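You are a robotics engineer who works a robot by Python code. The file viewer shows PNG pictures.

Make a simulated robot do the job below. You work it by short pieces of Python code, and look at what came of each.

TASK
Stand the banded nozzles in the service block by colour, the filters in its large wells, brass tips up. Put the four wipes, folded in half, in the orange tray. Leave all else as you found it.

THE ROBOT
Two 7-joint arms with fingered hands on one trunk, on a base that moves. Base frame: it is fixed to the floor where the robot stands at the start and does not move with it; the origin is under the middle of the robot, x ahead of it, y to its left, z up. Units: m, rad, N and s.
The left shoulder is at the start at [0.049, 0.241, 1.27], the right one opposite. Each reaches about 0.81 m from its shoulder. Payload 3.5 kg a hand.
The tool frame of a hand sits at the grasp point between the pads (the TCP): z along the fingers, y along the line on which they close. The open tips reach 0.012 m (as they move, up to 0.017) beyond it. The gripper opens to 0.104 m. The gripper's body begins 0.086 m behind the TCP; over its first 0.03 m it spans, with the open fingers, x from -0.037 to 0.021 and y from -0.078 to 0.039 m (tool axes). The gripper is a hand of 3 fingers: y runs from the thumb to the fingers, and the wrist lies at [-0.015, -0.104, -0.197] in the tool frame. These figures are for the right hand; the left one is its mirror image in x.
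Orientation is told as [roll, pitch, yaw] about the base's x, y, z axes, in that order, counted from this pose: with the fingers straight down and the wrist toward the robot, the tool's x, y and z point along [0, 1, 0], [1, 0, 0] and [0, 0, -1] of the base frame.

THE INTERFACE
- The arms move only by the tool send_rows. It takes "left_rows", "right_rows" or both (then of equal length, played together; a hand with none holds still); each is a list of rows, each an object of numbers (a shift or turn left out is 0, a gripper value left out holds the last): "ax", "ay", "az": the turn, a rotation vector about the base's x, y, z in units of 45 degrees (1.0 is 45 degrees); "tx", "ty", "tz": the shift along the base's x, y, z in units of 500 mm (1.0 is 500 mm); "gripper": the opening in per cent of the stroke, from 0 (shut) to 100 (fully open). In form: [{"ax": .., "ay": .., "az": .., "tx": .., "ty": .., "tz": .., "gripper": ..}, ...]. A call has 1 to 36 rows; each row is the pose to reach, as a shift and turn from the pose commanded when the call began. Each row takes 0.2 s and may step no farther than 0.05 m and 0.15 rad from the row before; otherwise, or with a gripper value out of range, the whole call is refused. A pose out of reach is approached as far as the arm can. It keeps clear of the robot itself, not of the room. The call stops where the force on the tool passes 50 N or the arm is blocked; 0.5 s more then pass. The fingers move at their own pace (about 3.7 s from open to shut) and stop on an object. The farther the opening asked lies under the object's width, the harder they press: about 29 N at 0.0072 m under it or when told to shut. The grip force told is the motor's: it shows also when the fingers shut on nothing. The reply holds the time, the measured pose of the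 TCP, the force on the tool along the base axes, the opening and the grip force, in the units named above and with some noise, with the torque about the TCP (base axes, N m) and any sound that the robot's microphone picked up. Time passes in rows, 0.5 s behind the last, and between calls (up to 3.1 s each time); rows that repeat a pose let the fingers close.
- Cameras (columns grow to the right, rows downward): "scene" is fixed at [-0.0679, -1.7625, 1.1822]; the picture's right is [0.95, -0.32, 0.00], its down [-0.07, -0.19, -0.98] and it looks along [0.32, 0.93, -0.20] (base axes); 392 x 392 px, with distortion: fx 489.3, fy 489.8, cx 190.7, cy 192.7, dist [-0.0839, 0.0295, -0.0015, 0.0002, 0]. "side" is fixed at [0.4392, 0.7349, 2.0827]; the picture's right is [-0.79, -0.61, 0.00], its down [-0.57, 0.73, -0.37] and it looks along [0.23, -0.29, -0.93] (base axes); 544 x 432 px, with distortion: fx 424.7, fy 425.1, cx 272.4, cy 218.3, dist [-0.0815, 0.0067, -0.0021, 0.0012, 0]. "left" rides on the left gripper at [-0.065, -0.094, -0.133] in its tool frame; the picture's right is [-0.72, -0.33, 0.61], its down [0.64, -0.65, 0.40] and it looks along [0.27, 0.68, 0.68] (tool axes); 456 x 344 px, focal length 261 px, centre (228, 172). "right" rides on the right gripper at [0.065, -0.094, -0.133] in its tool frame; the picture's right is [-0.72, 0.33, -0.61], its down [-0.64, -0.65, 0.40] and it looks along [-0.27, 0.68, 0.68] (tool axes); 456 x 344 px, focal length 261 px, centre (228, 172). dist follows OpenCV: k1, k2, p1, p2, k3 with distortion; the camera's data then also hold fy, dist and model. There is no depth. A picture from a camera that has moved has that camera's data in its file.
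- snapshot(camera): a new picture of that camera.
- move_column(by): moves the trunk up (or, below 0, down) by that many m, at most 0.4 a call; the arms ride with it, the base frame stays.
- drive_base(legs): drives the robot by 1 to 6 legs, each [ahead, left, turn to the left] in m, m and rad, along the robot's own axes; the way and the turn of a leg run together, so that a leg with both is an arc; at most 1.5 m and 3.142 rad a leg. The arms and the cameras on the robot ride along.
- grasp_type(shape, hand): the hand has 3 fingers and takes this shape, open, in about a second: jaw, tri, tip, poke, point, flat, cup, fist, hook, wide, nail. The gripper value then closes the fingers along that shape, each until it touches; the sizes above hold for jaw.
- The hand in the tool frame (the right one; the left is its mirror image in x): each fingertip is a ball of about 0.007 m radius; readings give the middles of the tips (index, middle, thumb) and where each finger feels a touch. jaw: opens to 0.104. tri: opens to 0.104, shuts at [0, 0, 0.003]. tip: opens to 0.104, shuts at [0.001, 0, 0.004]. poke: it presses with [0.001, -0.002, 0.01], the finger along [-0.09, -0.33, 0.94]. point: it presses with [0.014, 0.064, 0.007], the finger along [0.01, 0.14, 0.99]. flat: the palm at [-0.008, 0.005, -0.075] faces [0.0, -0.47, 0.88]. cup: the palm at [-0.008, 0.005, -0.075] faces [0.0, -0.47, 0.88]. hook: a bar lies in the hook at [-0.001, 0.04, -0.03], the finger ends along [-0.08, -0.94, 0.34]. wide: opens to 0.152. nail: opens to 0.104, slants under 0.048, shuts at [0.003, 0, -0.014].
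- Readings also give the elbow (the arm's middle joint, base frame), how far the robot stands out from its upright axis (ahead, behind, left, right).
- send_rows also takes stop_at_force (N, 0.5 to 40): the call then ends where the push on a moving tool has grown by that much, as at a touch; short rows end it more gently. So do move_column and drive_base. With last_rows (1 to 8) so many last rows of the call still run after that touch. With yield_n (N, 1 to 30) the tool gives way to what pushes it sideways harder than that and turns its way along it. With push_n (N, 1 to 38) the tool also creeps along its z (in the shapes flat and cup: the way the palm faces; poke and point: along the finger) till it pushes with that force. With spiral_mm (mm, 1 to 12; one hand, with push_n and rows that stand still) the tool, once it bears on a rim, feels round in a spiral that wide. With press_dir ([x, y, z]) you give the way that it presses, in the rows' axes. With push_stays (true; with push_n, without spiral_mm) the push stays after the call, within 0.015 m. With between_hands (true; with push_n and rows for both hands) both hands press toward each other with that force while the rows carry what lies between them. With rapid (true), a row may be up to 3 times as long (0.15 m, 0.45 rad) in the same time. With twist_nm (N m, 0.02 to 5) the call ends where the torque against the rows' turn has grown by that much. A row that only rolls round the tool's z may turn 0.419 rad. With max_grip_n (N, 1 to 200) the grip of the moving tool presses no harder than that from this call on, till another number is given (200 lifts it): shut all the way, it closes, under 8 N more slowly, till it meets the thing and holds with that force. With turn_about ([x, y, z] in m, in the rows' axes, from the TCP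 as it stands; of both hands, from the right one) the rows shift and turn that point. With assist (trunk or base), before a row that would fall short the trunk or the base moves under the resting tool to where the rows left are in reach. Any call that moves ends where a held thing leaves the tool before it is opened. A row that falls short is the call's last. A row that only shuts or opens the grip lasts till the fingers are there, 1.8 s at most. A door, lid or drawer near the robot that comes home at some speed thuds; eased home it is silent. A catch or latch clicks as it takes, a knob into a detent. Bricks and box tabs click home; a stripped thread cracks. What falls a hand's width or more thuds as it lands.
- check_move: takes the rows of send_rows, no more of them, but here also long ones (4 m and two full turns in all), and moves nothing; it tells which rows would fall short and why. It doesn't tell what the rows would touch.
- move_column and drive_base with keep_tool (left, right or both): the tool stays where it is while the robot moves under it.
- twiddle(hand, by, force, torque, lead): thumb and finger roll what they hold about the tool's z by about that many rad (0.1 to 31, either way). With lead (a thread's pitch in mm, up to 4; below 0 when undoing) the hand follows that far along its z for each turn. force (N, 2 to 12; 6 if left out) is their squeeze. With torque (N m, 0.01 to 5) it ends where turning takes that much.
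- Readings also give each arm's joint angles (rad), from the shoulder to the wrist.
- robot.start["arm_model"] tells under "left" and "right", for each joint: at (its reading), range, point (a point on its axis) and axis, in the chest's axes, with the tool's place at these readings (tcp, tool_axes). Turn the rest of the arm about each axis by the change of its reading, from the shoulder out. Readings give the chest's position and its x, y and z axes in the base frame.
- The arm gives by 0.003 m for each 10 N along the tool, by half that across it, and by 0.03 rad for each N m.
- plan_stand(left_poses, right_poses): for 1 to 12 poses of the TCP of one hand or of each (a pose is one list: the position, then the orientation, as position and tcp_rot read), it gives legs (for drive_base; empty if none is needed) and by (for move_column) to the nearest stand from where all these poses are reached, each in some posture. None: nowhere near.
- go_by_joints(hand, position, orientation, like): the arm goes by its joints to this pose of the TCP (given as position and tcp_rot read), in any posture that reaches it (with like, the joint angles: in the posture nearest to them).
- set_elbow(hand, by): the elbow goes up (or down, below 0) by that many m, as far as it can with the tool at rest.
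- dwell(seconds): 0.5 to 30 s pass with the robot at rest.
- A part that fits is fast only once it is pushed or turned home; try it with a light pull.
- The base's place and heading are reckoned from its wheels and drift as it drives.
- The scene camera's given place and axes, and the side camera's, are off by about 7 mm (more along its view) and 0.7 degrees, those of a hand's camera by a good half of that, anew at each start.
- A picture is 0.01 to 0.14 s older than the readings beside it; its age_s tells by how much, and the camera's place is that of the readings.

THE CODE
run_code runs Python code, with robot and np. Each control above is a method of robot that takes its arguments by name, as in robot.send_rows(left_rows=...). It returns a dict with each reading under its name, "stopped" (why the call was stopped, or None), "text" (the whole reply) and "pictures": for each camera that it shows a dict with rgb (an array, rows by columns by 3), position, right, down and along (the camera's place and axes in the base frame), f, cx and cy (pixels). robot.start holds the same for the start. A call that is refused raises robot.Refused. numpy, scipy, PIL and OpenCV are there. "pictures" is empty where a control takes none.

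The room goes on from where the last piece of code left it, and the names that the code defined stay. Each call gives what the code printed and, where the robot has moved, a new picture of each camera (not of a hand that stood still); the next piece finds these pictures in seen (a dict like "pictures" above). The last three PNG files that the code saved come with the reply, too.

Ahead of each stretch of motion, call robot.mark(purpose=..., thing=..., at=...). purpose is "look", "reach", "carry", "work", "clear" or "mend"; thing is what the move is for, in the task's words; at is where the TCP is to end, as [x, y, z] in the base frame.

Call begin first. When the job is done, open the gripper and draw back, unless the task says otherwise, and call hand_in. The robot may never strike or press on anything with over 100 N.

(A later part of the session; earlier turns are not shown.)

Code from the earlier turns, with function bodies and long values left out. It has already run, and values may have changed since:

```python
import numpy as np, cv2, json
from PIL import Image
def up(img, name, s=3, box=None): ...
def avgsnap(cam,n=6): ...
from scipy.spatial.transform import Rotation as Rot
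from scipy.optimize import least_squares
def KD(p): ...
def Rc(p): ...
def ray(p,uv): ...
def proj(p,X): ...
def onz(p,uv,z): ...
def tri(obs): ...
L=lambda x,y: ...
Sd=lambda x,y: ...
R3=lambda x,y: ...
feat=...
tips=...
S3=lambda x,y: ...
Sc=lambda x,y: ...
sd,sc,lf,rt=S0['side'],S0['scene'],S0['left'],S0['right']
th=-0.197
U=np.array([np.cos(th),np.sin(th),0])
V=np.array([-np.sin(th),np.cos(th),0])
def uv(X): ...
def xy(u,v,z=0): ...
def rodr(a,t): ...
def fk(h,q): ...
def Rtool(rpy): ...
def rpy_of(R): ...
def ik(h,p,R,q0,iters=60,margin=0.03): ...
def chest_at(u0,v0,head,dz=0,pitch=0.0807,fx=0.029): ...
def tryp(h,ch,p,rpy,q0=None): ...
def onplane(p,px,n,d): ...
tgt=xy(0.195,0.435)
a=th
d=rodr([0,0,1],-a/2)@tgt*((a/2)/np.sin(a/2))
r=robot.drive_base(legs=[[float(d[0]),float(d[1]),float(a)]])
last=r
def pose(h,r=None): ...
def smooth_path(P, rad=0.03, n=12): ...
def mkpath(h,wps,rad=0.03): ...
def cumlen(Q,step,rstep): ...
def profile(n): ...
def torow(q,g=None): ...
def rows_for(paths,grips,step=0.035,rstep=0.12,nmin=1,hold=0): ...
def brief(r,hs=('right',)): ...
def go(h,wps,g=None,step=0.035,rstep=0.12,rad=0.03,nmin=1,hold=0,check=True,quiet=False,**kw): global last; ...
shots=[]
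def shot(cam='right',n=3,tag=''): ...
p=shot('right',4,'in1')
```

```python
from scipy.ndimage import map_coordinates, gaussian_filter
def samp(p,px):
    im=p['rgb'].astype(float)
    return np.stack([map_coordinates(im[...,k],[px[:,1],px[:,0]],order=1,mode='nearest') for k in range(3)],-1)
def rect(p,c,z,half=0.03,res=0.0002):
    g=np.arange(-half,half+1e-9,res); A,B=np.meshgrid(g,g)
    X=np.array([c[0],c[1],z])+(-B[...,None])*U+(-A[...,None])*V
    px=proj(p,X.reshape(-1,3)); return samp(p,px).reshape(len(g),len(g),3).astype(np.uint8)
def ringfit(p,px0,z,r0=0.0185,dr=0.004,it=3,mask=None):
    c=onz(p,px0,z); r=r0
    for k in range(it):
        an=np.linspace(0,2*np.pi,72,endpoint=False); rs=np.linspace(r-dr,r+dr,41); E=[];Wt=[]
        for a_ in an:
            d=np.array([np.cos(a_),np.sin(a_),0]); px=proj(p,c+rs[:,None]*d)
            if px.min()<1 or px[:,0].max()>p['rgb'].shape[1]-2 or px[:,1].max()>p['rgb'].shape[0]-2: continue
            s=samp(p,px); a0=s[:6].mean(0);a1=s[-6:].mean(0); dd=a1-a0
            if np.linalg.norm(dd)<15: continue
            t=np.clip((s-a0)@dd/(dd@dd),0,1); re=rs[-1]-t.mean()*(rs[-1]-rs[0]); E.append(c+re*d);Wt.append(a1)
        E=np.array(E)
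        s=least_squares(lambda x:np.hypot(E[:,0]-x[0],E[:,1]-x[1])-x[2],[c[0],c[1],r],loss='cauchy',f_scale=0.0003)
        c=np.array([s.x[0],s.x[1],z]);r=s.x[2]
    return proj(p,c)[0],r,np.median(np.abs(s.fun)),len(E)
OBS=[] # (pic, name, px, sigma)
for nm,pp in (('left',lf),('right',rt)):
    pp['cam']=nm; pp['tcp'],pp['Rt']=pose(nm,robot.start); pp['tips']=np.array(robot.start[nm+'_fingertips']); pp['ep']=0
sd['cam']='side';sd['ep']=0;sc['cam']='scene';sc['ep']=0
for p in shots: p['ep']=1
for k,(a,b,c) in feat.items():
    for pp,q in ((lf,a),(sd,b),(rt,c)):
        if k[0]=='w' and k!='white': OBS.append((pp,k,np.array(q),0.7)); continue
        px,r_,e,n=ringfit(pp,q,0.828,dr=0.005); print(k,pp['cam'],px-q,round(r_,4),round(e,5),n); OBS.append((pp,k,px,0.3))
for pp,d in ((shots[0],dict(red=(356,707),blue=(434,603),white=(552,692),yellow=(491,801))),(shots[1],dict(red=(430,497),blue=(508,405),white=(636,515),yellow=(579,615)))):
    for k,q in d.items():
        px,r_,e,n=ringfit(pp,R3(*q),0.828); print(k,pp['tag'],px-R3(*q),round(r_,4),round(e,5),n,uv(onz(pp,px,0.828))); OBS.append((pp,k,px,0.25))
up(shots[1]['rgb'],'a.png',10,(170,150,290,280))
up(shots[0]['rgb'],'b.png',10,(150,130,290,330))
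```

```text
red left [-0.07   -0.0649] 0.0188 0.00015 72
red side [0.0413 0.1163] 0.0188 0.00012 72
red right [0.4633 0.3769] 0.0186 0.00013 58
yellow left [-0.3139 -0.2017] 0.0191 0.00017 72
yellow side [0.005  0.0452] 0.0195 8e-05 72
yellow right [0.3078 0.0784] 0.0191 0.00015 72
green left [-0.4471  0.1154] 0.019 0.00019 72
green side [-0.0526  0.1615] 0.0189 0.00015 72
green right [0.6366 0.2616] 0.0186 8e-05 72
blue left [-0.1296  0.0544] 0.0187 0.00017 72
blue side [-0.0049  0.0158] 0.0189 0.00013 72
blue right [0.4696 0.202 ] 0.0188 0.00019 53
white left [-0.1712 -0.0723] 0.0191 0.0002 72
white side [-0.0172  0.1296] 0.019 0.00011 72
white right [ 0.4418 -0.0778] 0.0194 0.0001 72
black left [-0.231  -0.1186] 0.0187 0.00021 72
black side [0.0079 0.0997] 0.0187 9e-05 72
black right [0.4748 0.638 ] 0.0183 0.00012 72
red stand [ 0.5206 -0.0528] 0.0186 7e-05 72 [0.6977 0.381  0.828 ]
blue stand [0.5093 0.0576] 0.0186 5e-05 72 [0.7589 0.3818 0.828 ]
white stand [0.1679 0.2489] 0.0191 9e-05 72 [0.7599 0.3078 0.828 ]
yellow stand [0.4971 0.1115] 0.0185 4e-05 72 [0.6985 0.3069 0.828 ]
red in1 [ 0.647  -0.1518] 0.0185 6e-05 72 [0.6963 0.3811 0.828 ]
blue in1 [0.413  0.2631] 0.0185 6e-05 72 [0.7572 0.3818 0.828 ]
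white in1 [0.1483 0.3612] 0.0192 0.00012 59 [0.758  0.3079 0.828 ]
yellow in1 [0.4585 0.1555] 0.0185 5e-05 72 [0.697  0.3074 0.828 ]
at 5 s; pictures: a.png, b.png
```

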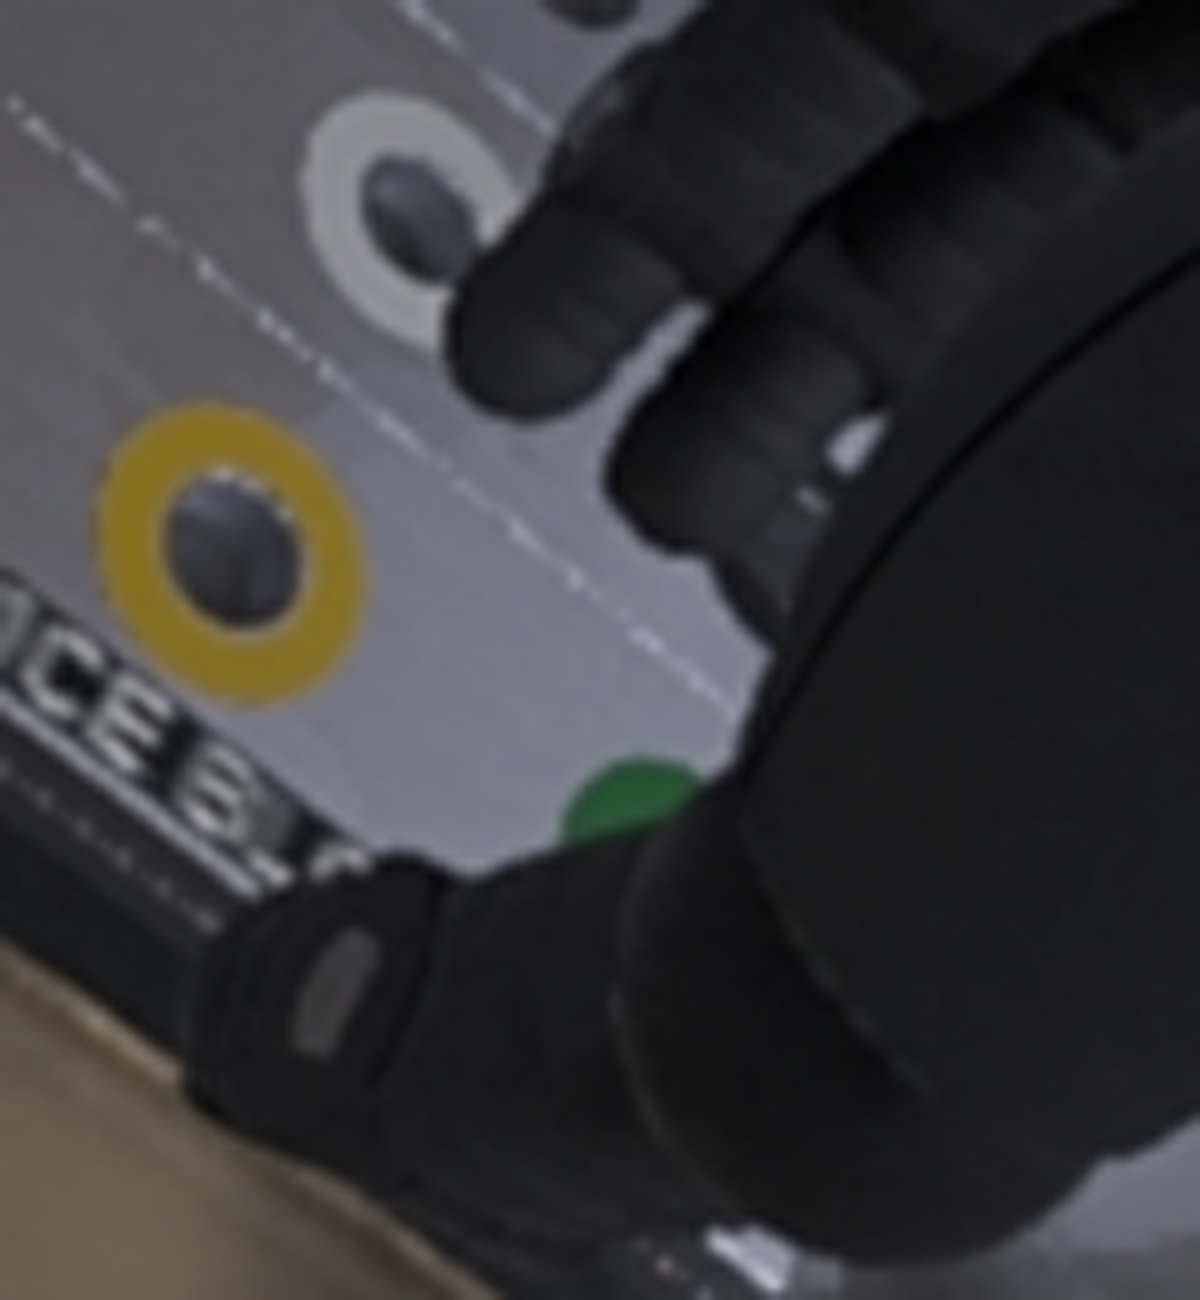

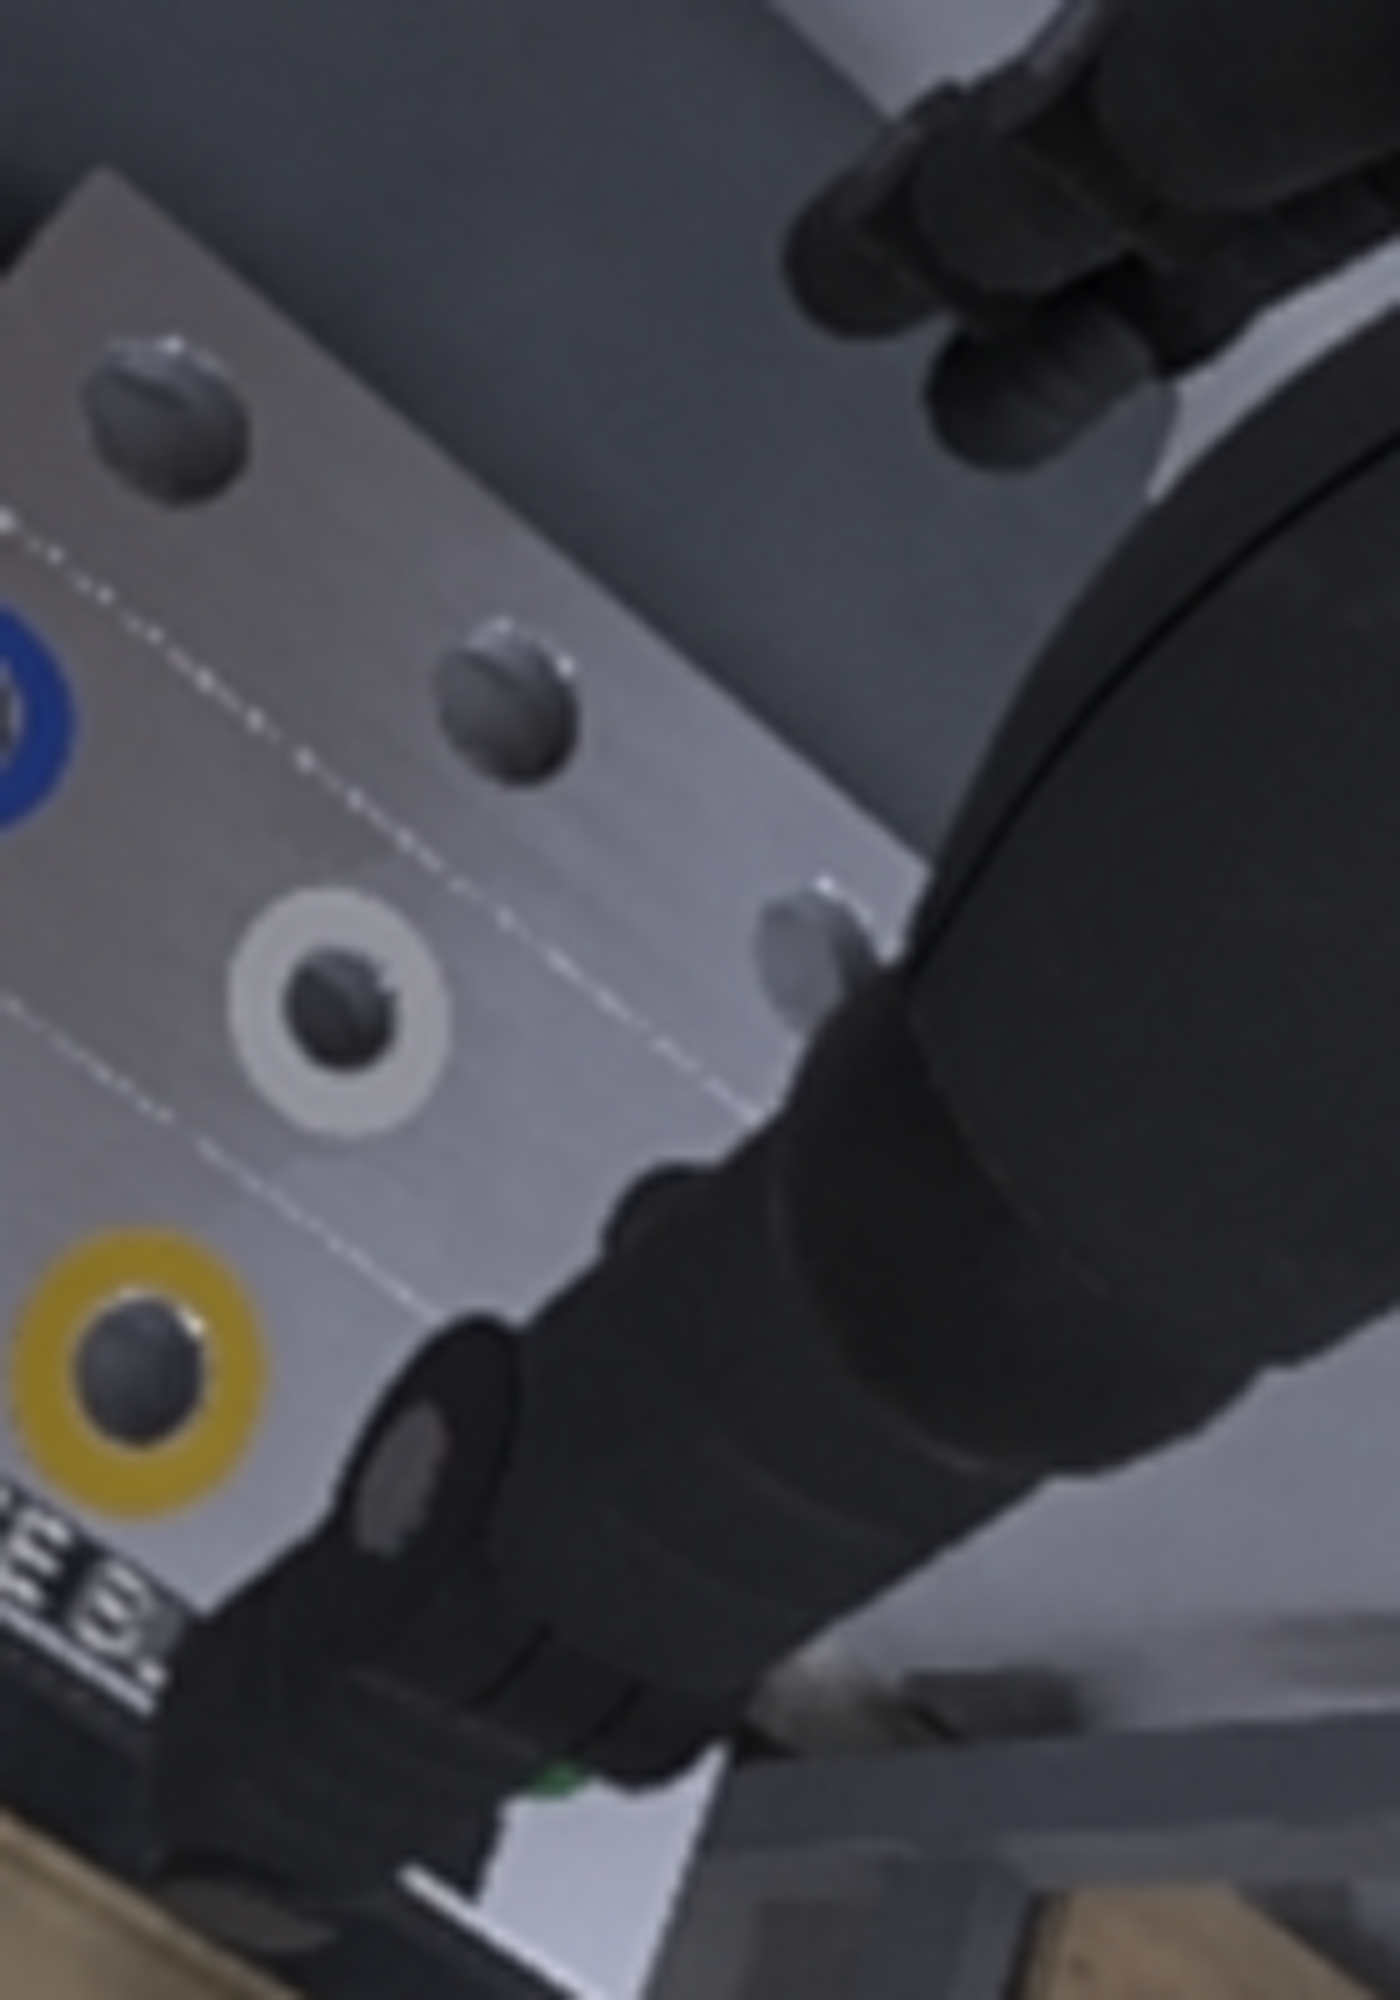

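```python
TIPOBS=[(shots[1],0,(170+53.0-.5,150+33.8-.5)),(shots[1],1,(170+69.0-.5,150+47.0-.5)),(shots[0],0,(150+86.0-.5,130+26.2-.5)),(shots[0],1,(150+100.3-.5,130+39.5-.5))]
def add(p,k,q,s=0.7): OBS.append((p,k,np.array(q,float),s))
add(shots[0],'w1',(150+16.7-.5,130+42.3-.5),.5);add(shots[0],'w2',(150+50.7-.5,130+70.4-.5),.5)
add(shots[1],'w1',R3(572,331));add(shots[1],'w2',R3(680,432))
add(shots[0],'c_pnr',R3(274,540));add(shots[1],'c_pnr',R3(329,326));add(sd,'c_pnr',S3(790,592));add(lf,'c_pnr',S3(637,303))
add(shots[0],'c_pfr',R3(521,297));add(shots[1],'c_pfr',R3(576,130));add(sd,'c_pfr',S3(655,443));add(lf,'c_pfr',S3(603,147))
add(shots[0],'c_wfr',R3(212,624));add(shots[1],'c_wfr',R3(266,401));add(sd,'c_wfr',S3(827,618));add(lf,'c_wfr',S3(654,338))
add(sd,'c_wnr',S3(970,797));add(lf,'c_wnr',S3(699,658))
add(sd,'c_ynr',S3(760,965));add(lf,'c_ynr',S3(378,820))
add(shots[0],'b_fl',R3(481,440));add(shots[1],'b_fl',R3(547,253));add(sd,'b_fl',Sd(70,443));add(lf,'b_fl',L(78,348))
for k,(a,c) in tips.items(): add(lf,k,a,1);add(rt,k,c,1)
add(shots[1],'nblue',R3(706,894),1);add(shots[1],'nwhite',R3(445,735),1.5)
# nominal mounts in the tool frame
MOUNT={}
for nm,pp in (('left',lf),('right',rt)):
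    MOUNT[nm]=(pp['Rt'].T@(pp['position']-pp['tcp']),pp['Rt'].T@Rc(pp)); print(MOUNT[nm])
CAL={c:np.zeros(6) for c in ['left','right','side','scene']}
EP={1:np.zeros(3)}
def fixcam(p,cal=None,d=None):
    cal=CAL[p['cam']] if cal is None else cal
    R=Rc(p); pos=p['position']+R@cal[:3]; R=R@Rot.from_rotvec(cal[3:]).as_matrix()
    if d is not None:
        dR=Rot.from_rotvec(d[3:]).as_matrix(); pos=p['tcp']+dR@(pos-p['tcp'])+d[:3]; R=dR@R
    q=dict(p); q.update(position=pos,right=R[:,0],down=R[:,1],along=R[:,2]); return q
def fastproj(p,X):
    Y=(X-p['position'])@np.array([p['right'],p['down'],p['along']]).T
    x,y=Y[...,0]/Y[...,2],Y[...,1]/Y[...,2]
    if 'dist' in p:
        k1,k2,p1,p2,k3=p['dist'];r2=x*x+y*y;f=1+k1*r2+k2*r2*r2
        x,y=x*f+2*p1*x*y+p2*(r2+2*x*x),y*f+p1*(r2+2*y*y)+2*p2*x*y
    return np.stack([p['f']*x+p['cx'],p.get('fy',p['f'])*y+p['cy']],-1)
BLK=list(feat)+['b_fl']
PT={}
def to0(X,e):  # present frame -> start frame
    c=np.array([0.27,0.38,0]); return (X-c)@rodr([0,0,1],e[2]).T+c+np.array([e[0],e[1],0])
def BA(tipsig=1.5,verbose=True):
    names=sorted({o[1] for o in OBS}); pics=[]
    for o in OBS:
        if not any(o[0] is q for q in pics): pics.append(o[0])
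    hp=[p for p in pics if p['cam'] in('left','right')]
    for n in names:
        if n not in PT:
            ob=[(o[0],o[2]) for o in OBS if o[1]==n]; PT[n]=tri(ob)[0] if len(ob)>1 else onz(ob[0][0],ob[0][1],0.82)
    cams=['left','right','side']
    x0=np.r_[np.concatenate([CAL[c] for c in cams]),EP[1],0.828,0.797,np.zeros(6*len(hp)),np.concatenate([PT[n] for n in names])]
    def unpack(x):
        cal={c:x[6*i:6*i+6] for i,c in enumerate(cams)}; e=x[18:21]; zb,zt=x[21:23]
        D=x[23:23+6*len(hp)].reshape(-1,6); X=dict(zip(names,x[23+6*len(hp):].reshape(-1,3)))
        return cal,e,zb,zt,D,X
    byp=[[o for o in OBS if o[0] is p] for p in pics]
    def f(x,det=False):
        cal,e,zb,zt,D,X=unpack(x); res=[];info=[]
        for p,ob in zip(pics,byp):
            d=[D[i] for i,q in enumerate(hp) if q is p]; q=fixcam(p,cal[p['cam']],d[0] if d else None)
            Y=np.array([X[o[1]] for o in ob])
            if p['ep']==0: Y=to0(Y,e)
            r=fastproj(q,Y)-np.array([o[2] for o in ob]); res.append((r/np.array([o[3] for o in ob])[:,None]).ravel())
            if det: info.append((p['cam'],p.get('tag'),{o[1]:tuple(np.round(rr,1).tolist()) for o,rr in zip(ob,r)}))
        for p,i,px in TIPOBS:
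            q=fixcam(p,cal[p['cam']]); r=fastproj(q,p['tcp']+p['Rt']@p['tips'][i])-px; res.append(r/tipsig)
            if det: info.append(('tip',i,r))
        for c in cams: res.append(cal[c]/(np.r_[[.007]*3,[.012]*3] if c=='side' else np.r_[[.003]*3,[.006]*3]))
        res.append(e/np.array([.015,.015,.02])); res.append((D/np.r_[[.0005]*3,[.0012]*3]).ravel())
        res.append(np.array([(X[n][2]-zb)/.0002 for n in names if n in BLK])); res.append(np.array([(X[n][2]-zt)/.001 for n in names if n.startswith('c_')]))
        return info if det else np.concatenate(res)
    s=least_squares(f,x0,x_scale=0.001,loss='soft_l1',f_scale=2)
    cal,e,zb,zt,D,X=unpack(s.x); CAL.update(cal);EP[1]=e;PT.update(X)
    for p,d in zip(hp,D): p['d']=d
    cov=np.linalg.inv(s.jac.T@s.jac); sg=np.sqrt(np.diag(cov))
    print('cost',s.cost,'zb',zb,sg[21],'zt',zt,'drift',e)
    for i,c in enumerate(cams): print(c,cal[c],sg[6*i:6*i+6])
    if verbose:
        for i in f(s.x,True): print(i)
    for n in names: print(n,uv(X[n]))
BA()
```

```text
(array([-0.0643, -0.0941, -0.1332]), array([[-0.7203,  0.6389,  0.2703],
       [-0.3256, -0.6554,  0.6816],
       [ 0.6126,  0.4029,  0.68  ]]))
(array([ 0.0653, -0.0943, -0.1324]), array([[-0.7188, -0.6422, -0.2662],
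       [ 0.3302, -0.6523,  0.6822],
       [-0.6118,  0.4025,  0.681 ]]))
cost 11.625823235440889 zb 0.8258339780464239 0.0026303674293637635 zt 0.8032937166581855 drift [-0.0047 -0.0001 -0.005 ]
left [-0.0002  0.001   0.0025 -0.0015 -0.0054 -0.003 ] [0.002  0.002  0.0023 0.0037 0.0036 0.0036]
right [ 0.0025  0.0044 -0.0022 -0.0072  0.0026  0.0058] [0.001  0.001  0.0025 0.0036 0.0041 0.0035]
side [ 0.0012  0.0007  0.0007 -0.0045  0.003  -0.0075] [0.0063 0.0063 0.0059 0.0046 0.0048 0.0053]
('left', None, {'red': (0.1, 0.0), 'yellow': (0.1, 0.1), 'green': (-0.0, 0.0), 'blue': (0.0, -0.0), 'white': (0.0, 0.0), 'black': (0.0, 0.0), 'w1': (-0.4, 0.2), 'w2': (-0.6, 0.4), 'w3': (-0.2, -0.1), 'c_pnr': (0.2, -0.1), 'c_pfr': (-0.4, -0.3), 'c_wfr': (0.0, -0.5), 'c_wnr': (0.0, -0.0), 'c_ynr': (0.0, -0.0), 'b_fl': (0.1, -0.5), 'nblue': (-0.3, -0.8), 'ngreen': (0.2, 0.1), 'nblack': (0.1, 0.0), 'nred': (-0.4, -0.2), 'nwhite': (0.3, 0.7)})
('side', None, {'red': (0.0, -0.0), 'yellow': (0.0, -0.0), 'green': (-0.0, -0.0), 'blue': (0.1, 0.1), 'white': (0.0, 0.0), 'black': (-0.0, -0.0), 'w1': (-0.3, 0.1), 'w2': (-0.4, 0.3), 'w3': (-0.0, 0.2), 'c_pnr': (0.8, -0.4), 'c_pfr': (-0.1, -0.1), 'c_wfr': (-0.4, -0.3), 'c_wnr': (-0.0, 0.1), 'c_ynr': (-0.0, 0.1), 'b_fl': (-0.0, 0.1)})
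('right', None, {'red': (-0.0, -0.0), 'yellow': (-0.1, 0.0), 'green': (-0.0, 0.0), 'blue': (0.1, -0.1), 'white': (0.1, -0.0), 'black': (0.0, 0.0), 'w1': (0.1, -0.1), 'w2': (0.4, -0.1), 'w3': (0.0, 0.2), 'nblue': (-0.1, 0.3), 'ngreen': (0.1, -0.2), 'nblack': (0.0, -0.1), 'nred': (-0.1, 0.4), 'nwhite': (-0.4, -0.1)})
('right', 'stand', {'red': (0.0, -0.0), 'blue': (-0.0, 0.1), 'white': (0.0, 0.1), 'yellow': (-0.0, -0.1), 'w1': (0.1, 0.1), 'w2': (-0.0, 0.1), 'c_pnr': (-0.1, -0.3), 'c_pfr': (-0.1, -0.3), 'c_wfr': (0.0, -0.0), 'b_fl': (-0.2, 0.1)})
('right', 'in1', {'red': (-0.0, -0.0), 'blue': (-0.0, -0.1), 'white': (-0.0, -0.1), 'yellow': (0.1, 0.0), 'w1': (-0.0, 0.2), 'w2': (0.4, 0.4), 'c_pnr': (-0.1, -0.0), 'c_pfr': (-0.2, 0.7), 'c_wfr': (-0.3, 0.2), 'b_fl': (-0.0, -0.1), 'nblue': (-0.5, 0.1), 'nwhite': (1.4, -0.4)})
('tip', 0, array([-0.4664, -0.7555]))
('tip', 1, array([-0.2934,  1.1175]))
('tip', 0, array([0.5483, 0.2415]))
('tip', 1, array([0.3803, 0.0562]))
b_fl [0.852  0.4102 0.8258]
black [0.756  0.226  0.8258]
blue [0.7559 0.3755 0.8258]
c_pfr [0.9904 0.4528 0.8033]
c_pnr [0.7437 0.4509 0.8032]
c_wfr [0.696  0.4434 0.8033]
c_wnr [0.4456 0.4601 0.8033]
c_ynr [0.453  0.7352 0.8033]
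green [0.6945 0.2257 0.8258]
nblack [0.5081 0.203  0.8525]
nblue [0.6192 0.2201 0.8516]
ngreen [0.5554 0.2019 0.8521]
nred [0.558  0.2446 0.8512]
nwhite [0.6146 0.3261 0.8493]
red [0.6943 0.3752 0.8258]
w1 [0.8203 0.3757 0.8258]
w2 [0.8202 0.3016 0.8258]
w3 [0.8197 0.2264 0.8258]
white [0.7561 0.3007 0.8258]
yellow [0.6944 0.3006 0.8258]
at 5 s; pictures: none, as the robot has not moved
```

```python
def cam_now(p):
    q=fixcam(p,None,p.get('d'))
    if p.get('ep',1)==0:
        e=EP[1];c=np.array([0.27,0.38,0]);Rz=rodr([0,0,1],e[2])
        q['position']=(q['position']-c-np.array([e[0],e[1],0]))@Rz+c
        for k in('right','down','along'): q[k]=q[k]@Rz
    return q
def labels(q,pxs,c,segs,ax=None):
    # segs: (z0,z1,r0,r1,label_side,label_top) along the axis from point c
    d=np.stack([(pxs[...,0]-q['cx'])/q['f'],(pxs[...,1]-q['cy'])/q['f'],np.ones(pxs.shape[:-1])],-1)@np.array([q['right'],q['down'],q['along']])
    o=q['position']-c
    if ax is not None:
        Ra=Rot.from_rotvec([ax[0],ax[1],0]).as_matrix(); d=d@Ra;o=o@Ra
    best=np.full(d.shape[:-1],9.);lab=np.zeros(d.shape[:-1],int)
    for z0,z1,r0,r1,ls,lt in segs:
        k=(r1-r0)/(z1-z0); ro=r0+k*(o[2]-z0); rd=k*d[...,2]
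        A=d[...,0]**2+d[...,1]**2-rd**2;B=o[0]*d[...,0]+o[1]*d[...,1]-ro*rd;C=o[0]**2+o[1]**2-ro**2
        D=B*B-A*C; ok=D>0; sq=np.sqrt(np.where(ok,D,0))
        for sg in(-1,1):
            t=(-B+sg*sq)/A; z=o[2]+t*d[...,2]; m=ok&(z>=z0)&(z<=z1)&(t<best)&(t>0); best[m]=t[m];lab[m]=ls
        t=(z1-o[2])/d[...,2]; m=((o[0]+t*d[...,0])**2+(o[1]+t*d[...,1])**2<r1*r1)&(t<best); best[m]=t[m];lab[m]=lt
    return lab
def nozsegs(s): 
    zb,z1,z2,zt,rb,rB,rc=s
    return [(zb,z1,rb,rb,1,1),(z1,z2,rB,rB,2,2),(z2,zt,rc,0.001,3,3)]
def window(q,c,segs,pad=3,ax=None):
    zs=[segs[0][0],segs[-1][1]];r=max(s[2] for s in segs)*1.1
    an=np.linspace(0,6.28,16);X=np.array([[c[0]+r*np.cos(a),c[1]+r*np.sin(a),c[2]+z] for a in an for z in zs])
    px=fastproj(q,X);H,Wd=q['rgb'].shape[:2]
    return (max(int(px[:,0].min()-pad),0),max(int(px[:,1].min()-pad),0),min(int(px[:,0].max()+pad+1),Wd),min(int(px[:,1].max()+pad+1),H))
def grid(b,ss):
    xs=b[0]+(np.arange((b[2]-b[0])*ss)+.5)/ss-.5;ys=b[1]+(np.arange((b[3]-b[1])*ss)+.5)/ss-.5
    return np.stack(np.meshgrid(xs,ys),-1)
def overlay(q,c,segs,s=10,pad=8,ax=None,gain=1.5):
    b=window(q,c,segs,pad);lab=labels(q,grid(b,s),c,segs,ax)
    im=cv2.resize(q['rgb'][b[1]:b[3],b[0]:b[2]],None,fx=s,fy=s,interpolation=cv2.INTER_CUBIC)
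    im=np.clip(im*gain,0,255).astype(np.uint8)
    e=(lab!=np.roll(lab,1,0))|(lab!=np.roll(lab,1,1)); im[e]=(0,255,255); return im
def sheet(ims,name,w=1500):
    rows=[];cur=[];x=0
    for im in ims:
        if x+im.shape[1]>w and cur: rows.append(cur);cur=[];x=0
        cur.append(im);x+=im.shape[1]+4
    rows.append(cur);H=sum(max(i.shape[0] for i in r)+4 for r in rows);Wd=max(sum(i.shape[1]+4 for i in r) for r in rows)
    out=np.zeros((H,Wd,3),np.uint8);y=0
    for r in rows:
        x=0
        for i in r: out[y:y+i.shape[0],x:x+i.shape[1]]=i;x+=i.shape[1]+4
        y+=max(i.shape[0] for i in r)+4
    Image.fromarray(out).save(name)
class Fit:
    def __init__(s,q,c,segs,ss=5,ring=2,maskf=None,ax=None):
        s.q=q;s.b=window(q,c,segs,4);s.ss=ss;s.g=grid(s.b,ss);b=s.b
        s.im=q['rgb'][b[1]:b[3],b[0]:b[2]].astype(float)
        lab=labels(q,grid(b,1),c,segs,ax); s.m=cv2.dilate((lab>0).astype(np.uint8),cv2.getStructuringElement(cv2.MORPH_ELLIPSE,(2*ring+3,2*ring+3)))>0
        if maskf is not None: s.m&=maskf(s.im,b)
        g=grid(b,1);g=(g-g[s.m].mean(0))/10; s.basis=np.stack([np.ones(g.shape[:2]),g[...,0],g[...,1]],-1)[s.m]
        s.nl=max(max(t[4],t[5]) for t in segs)+1
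    def res(s,c,segs,ax=None):
        lab=labels(s.q,s.g,c,segs,ax);H,Wd=s.m.shape;cols=[]
        for l in range(s.nl):
            a=gaussian_filter((lab==l).reshape(H,s.ss,Wd,s.ss).mean((1,3)),0.55,mode='nearest')[s.m]; cols.append(a[:,None]*s.basis)
        A=np.hstack(cols);y=s.im[s.m];co=np.linalg.solve(A.T@A+0.05*np.eye(A.shape[1]),A.T@y)
        return (A@co-y).ravel()
def gn(f,x0,h,it=8):
    x=np.array(x0,float);h=np.array(h,float)*np.ones(len(x))
    for k in range(it):
        r=f(x);w=1/np.sqrt(1+(r/12)**2)
        J=np.array([(f(x+h[i]*np.eye(len(x))[i])-f(x-h[i]*np.eye(len(x))[i]))/2 for i in range(len(x))]).T*w[:,None]
        dx=-np.linalg.solve(J.T@J+1e-3*np.eye(len(x))*np.trace(J.T@J)/len(x),J.T@(r*w));dx=np.clip(dx*1.3,-4,4);x+=dx*h
        if np.abs(dx).max()<0.05:break
    return x
NS=np.array([0.806,0.821,0.836,0.851,0.007,0.008,0.006])
views={'nblue':[lf,rt,shots[1]],'ngreen':[lf,rt],'nblack':[lf,rt],'nred':[rt],'nwhite':[lf,rt,shots[0],shots[1]]}
NZ={}
ims=[]
for n,vs in views.items():
    c=np.r_[PT[n][:2],0];x=np.r_[c[:2],NS]
    for rep in range(2):
        fs=[Fit(cam_now(p),np.r_[x[:2],0],nozsegs(x[2:])) for p in vs]
        x=gn(lambda x:np.concatenate([f_.res(np.r_[x[:2],0],nozsegs(x[2:])) for f_ in fs]),x,0.0003,6)
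    NZ[n]=x;print(n,uv(x[:2]),x[2:])
    ims+=[overlay(cam_now(p),np.r_[x[:2],0],nozsegs(x[2:]),8,4) for p in vs]
sheet(ims,'a.png')
```

```text
nblue [0.6198 0.2206 0.    ] [0.8069 0.8211 0.8369 0.849  0.0087 0.0083 0.0067]
ngreen [0.5575 0.2024 0.    ] [0.8061 0.8214 0.8364 0.8494 0.0086 0.0086 0.0071]
nblack [0.5095 0.2031 0.    ] [0.8065 0.8207 0.8371 0.85   0.0088 0.0086 0.0073]
nred [0.5585 0.2448 0.    ] [0.8069 0.8226 0.838  0.8514 0.0083 0.0085 0.0073]
nwhite [0.6142 0.3258 0.    ] [0.8077 0.8218 0.8376 0.8508 0.0089 0.0092 0.007 ]
at 5 s; pictures: a.png
```

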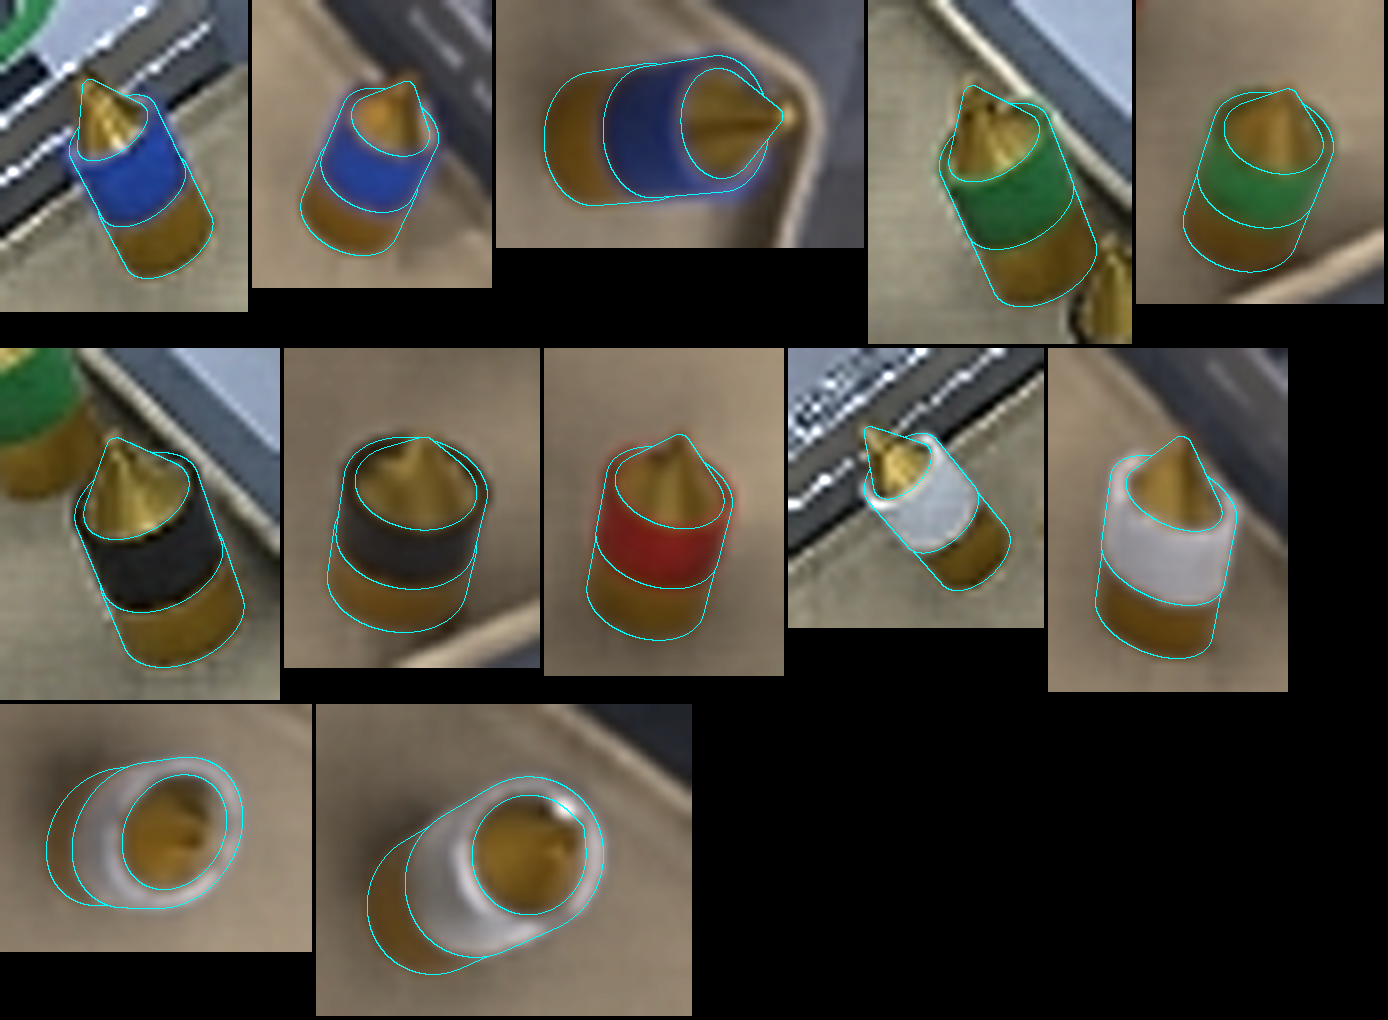

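```python
OFF=np.array([-0.0026,0.0013,0])
def tcp_for(c,z,yaw,off=OFF):
    p=np.r_[c[:2],z]-Rtool([0,0,yaw])@off; return p
t=tcp_for(NZ['nwhite'],0.834,th)
robot.mark(purpose='reach',thing='white nozzle',at=list(map(float,t)))
go('right',[(t+[0,0,0.05],[0,0,th]),(t,None)],g=32,step=0.025)
p=shot('right',4,'atwhite'); up(p['rgb'],'right.png',3)
print(last['right_fingertips'],uv(t))
q=cam_now(p)
sheet([overlay(q,np.r_[NZ['nwhite'][:2],0],nozsegs(NZ['nwhite'][2:]),8,30)],'a.png')
```

```text
t 7.2 stopped: None
right uvz [0.6135 0.3286 0.8337] rot [0.005, 0.0, -0.201] F [-0.2, 0.3, 0.4] open 0.0348 grip 0.1 elbow [0.4466 0.0463 1.091 ]
  > right joints allow a turn about the tool's z of: [1.745, -1.222]
[[0.0066, 0.0242, 0.0045], [-0.0103, 0.0239, 0.0034], [0.0, -0.0246, 0.0033]] [0.6129 0.3284 0.834 ]
at 7 s; pictures: scene, right, side, right.png, a.png
```

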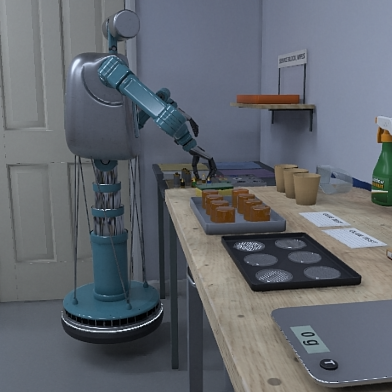

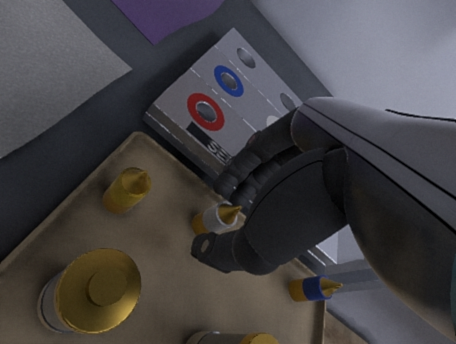

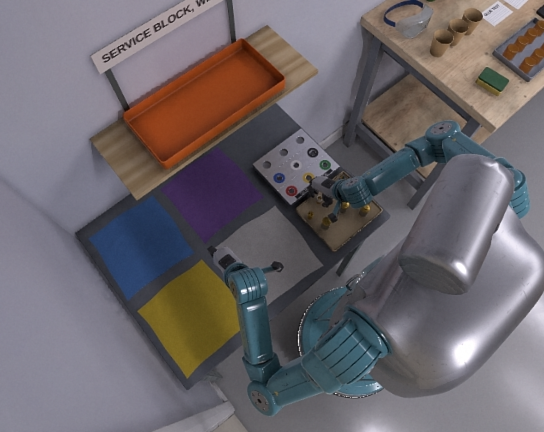

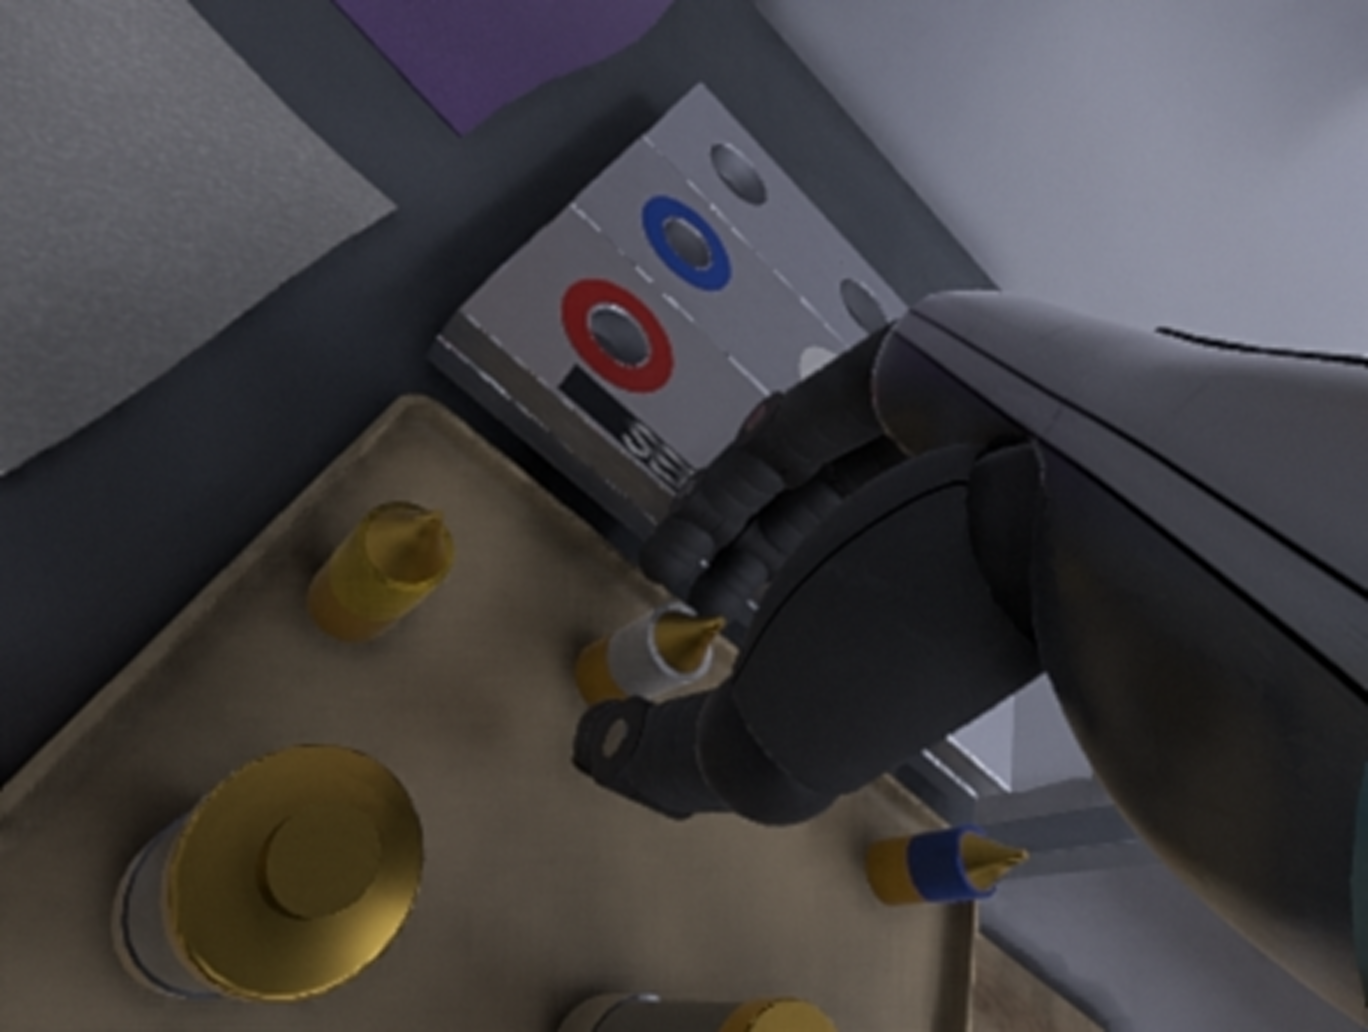

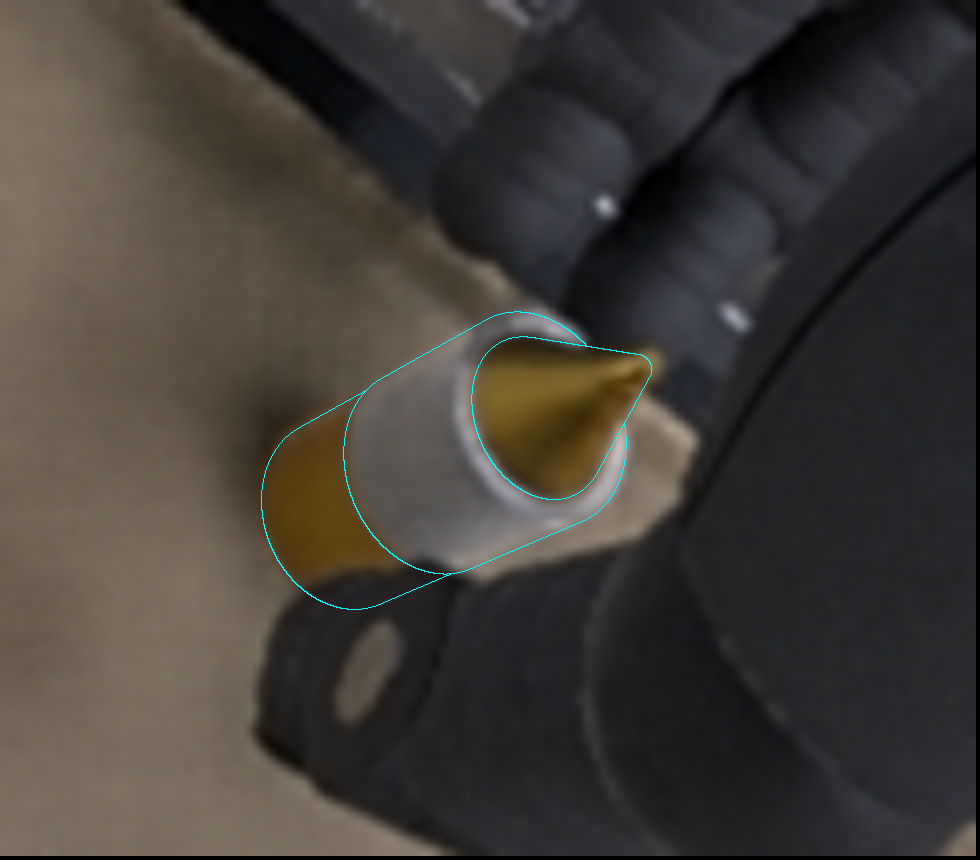

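```python
def grip(h,g,n=1,**kw):
    global last
    last=robot.send_rows(**{h+'_rows':[dict(gripper=float(g))]*n},**kw); brief(last,(h,)); print(last[h+'_fingertips']); return last
grip('right',0,max_grip_n=12)
p=shot('right',4,'gripwhite'); q=cam_now(p)
sheet([overlay(q,np.r_[NZ['nwhite'][:2],0],nozsegs(NZ['nwhite'][2:]),8,30)],'a.png')
```

```text
t 9.0 stopped: None
right uvz [0.6134 0.3285 0.8335] rot [0.005, 0.0, -0.201] F [-0.3, 0.2, 0.3] open 0.0133 grip 8.6 elbow [0.4466 0.0463 1.091 ]
  > left_mean force: [0.0, -0.2, 0.13]
  > right_mean force: [-0.08, 0.28, 0.42]
  > right_touch: [[0.0021, 0.0072, 0.0036], [-0.0085, 0.0086, 0.0042], [-0.0016, -0.0065, 0.0018]]
  > right joints allow a turn about the tool's z of: [1.745, -1.222]
[[0.0064, 0.011, 0.0028], [-0.0114, 0.0127, 0.0043], [-0.0003, -0.0131, 0.0016]]
at 9 s; pictures: scene, right, side, a.png
```

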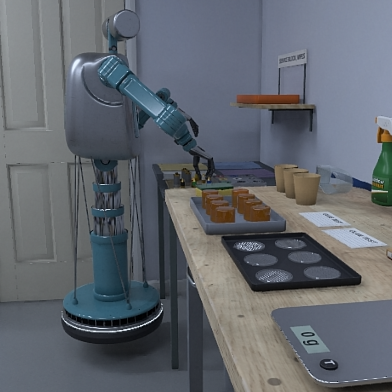

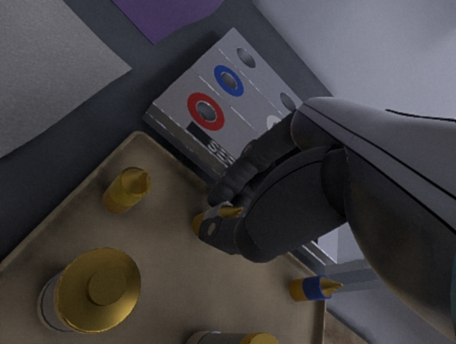

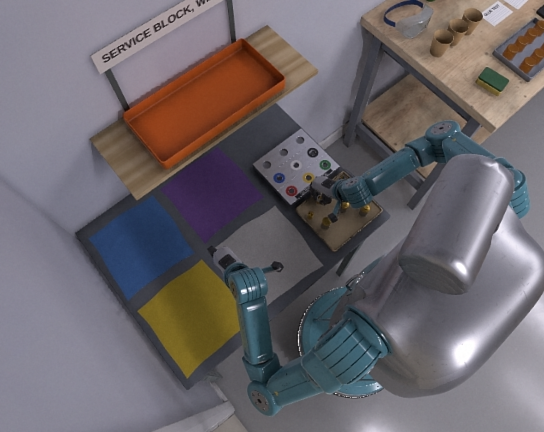

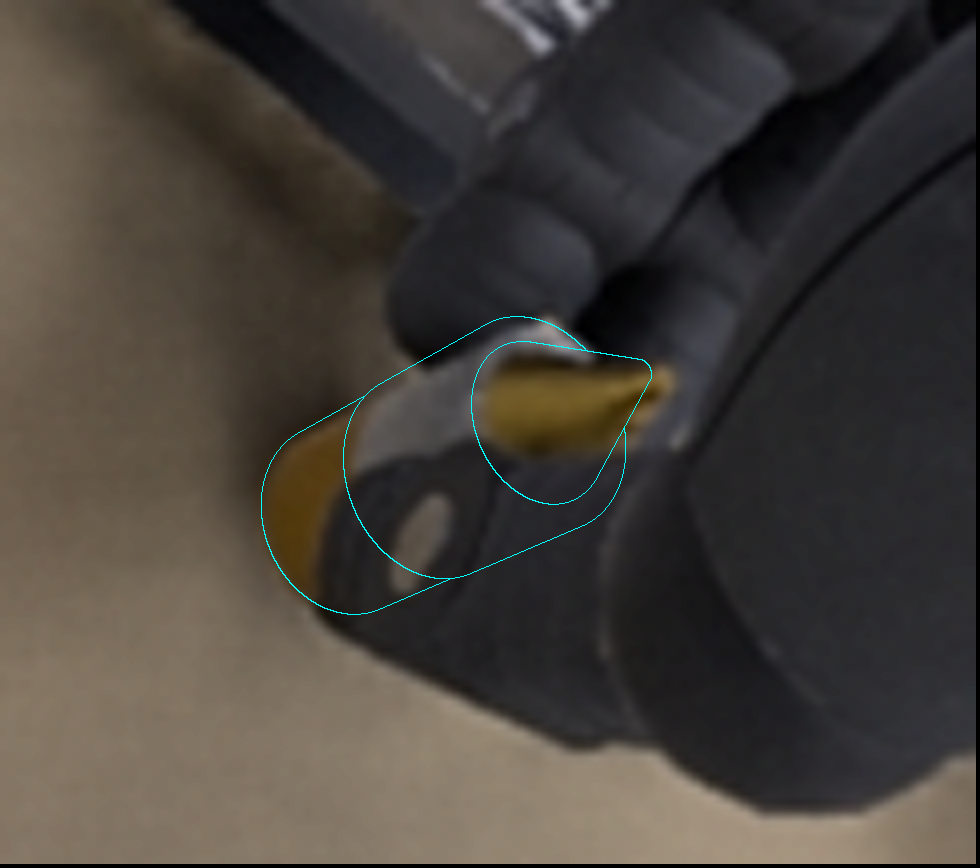

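```python
def circ3(T):
    T=np.array(T)[:,:2];A=np.c_[2*T,np.ones(3)];s=np.linalg.solve(A,(T**2).sum(1));return s[:2],np.sqrt(s[2]+s[:2]@s[:2])
print(circ3(last['right_touch']))
off=np.array([-0.0035,0.0013,0])
t=tcp_for(PT['white'],0.8600,th,off); p0=pose('right')[0]
robot.mark(purpose='carry',thing='white nozzle',at=list(map(float,t-[0,0,0.02])))
go('right',[(np.r_[p0[:2],0.885],[0,0,th]),(np.r_[t[:2],0.885],None),(t,None)],step=0.025,rad=0.025)
print(last['right_fingertips'],uv(t),circ3(last['right_touch']))
p=shot('right',4,'overwhite'); q=cam_now(p)
def drawring(im,q,b,s,c,r,col=(255,0,255)):
    an=np.linspace(0,2*np.pi,100);px=fastproj(q,c+r*np.c_[np.cos(an),np.sin(an),0*an])
    cv2.polylines(im,[np.round(((px-b[:2])+.5)*s-.5).astype(np.int32)],True,col,1)
def inhand(p,off,h0,NSh,well,rs=(0.0187,0.0095),segf=None,ax=None,s=10):
    q=cam_now(p);c=p['tcp']+p['Rt']@off-[0,0,h0];sg=(segf or nozsegs)(NSh)
    im=overlay(q,c,sg,s,25,ax,gain=1.8);b=np.array(window(q,c,sg,25))
    for r_ in rs: drawring(im,q,b,s,well,r_)
    return im
NSH=np.array([0,0.0145,0.030,0.045,0.0083,0.0085,0.007])
sheet([inhand(p,off,0.0265,NSH,PT['white'])],'a.png'); up(p['rgb'],'right.png',3)
```

```text
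(array([-0.004 ,  0.0015]), np.float64(0.00837426709387212))
t 11.5 stopped: None
right uvz [0.7551 0.304  0.8603] rot [-0.002, 0.002, -0.201] F [-0.5, -0.1, 0.3] open 0.0099 grip 8.5 elbow [0.487  0.0737 1.126 ]
  > right_touch: [[0.0033, 0.0067, 0.004], [-0.0083, 0.0087, 0.0039], [-0.001, -0.0068, 0.0024]]
  > right joints allow a turn about the tool's z of: [1.571, -0.698]
[[0.0063, 0.0115, 0.004], [-0.0114, 0.0127, 0.0043], [-0.0006, -0.0131, 0.0033]] [0.7548 0.3042 0.86  ] (array([-0.0036,  0.0015]), np.float64(0.008648275250396338))
at 11 s; pictures: scene, right, side, a.png, right.png
```

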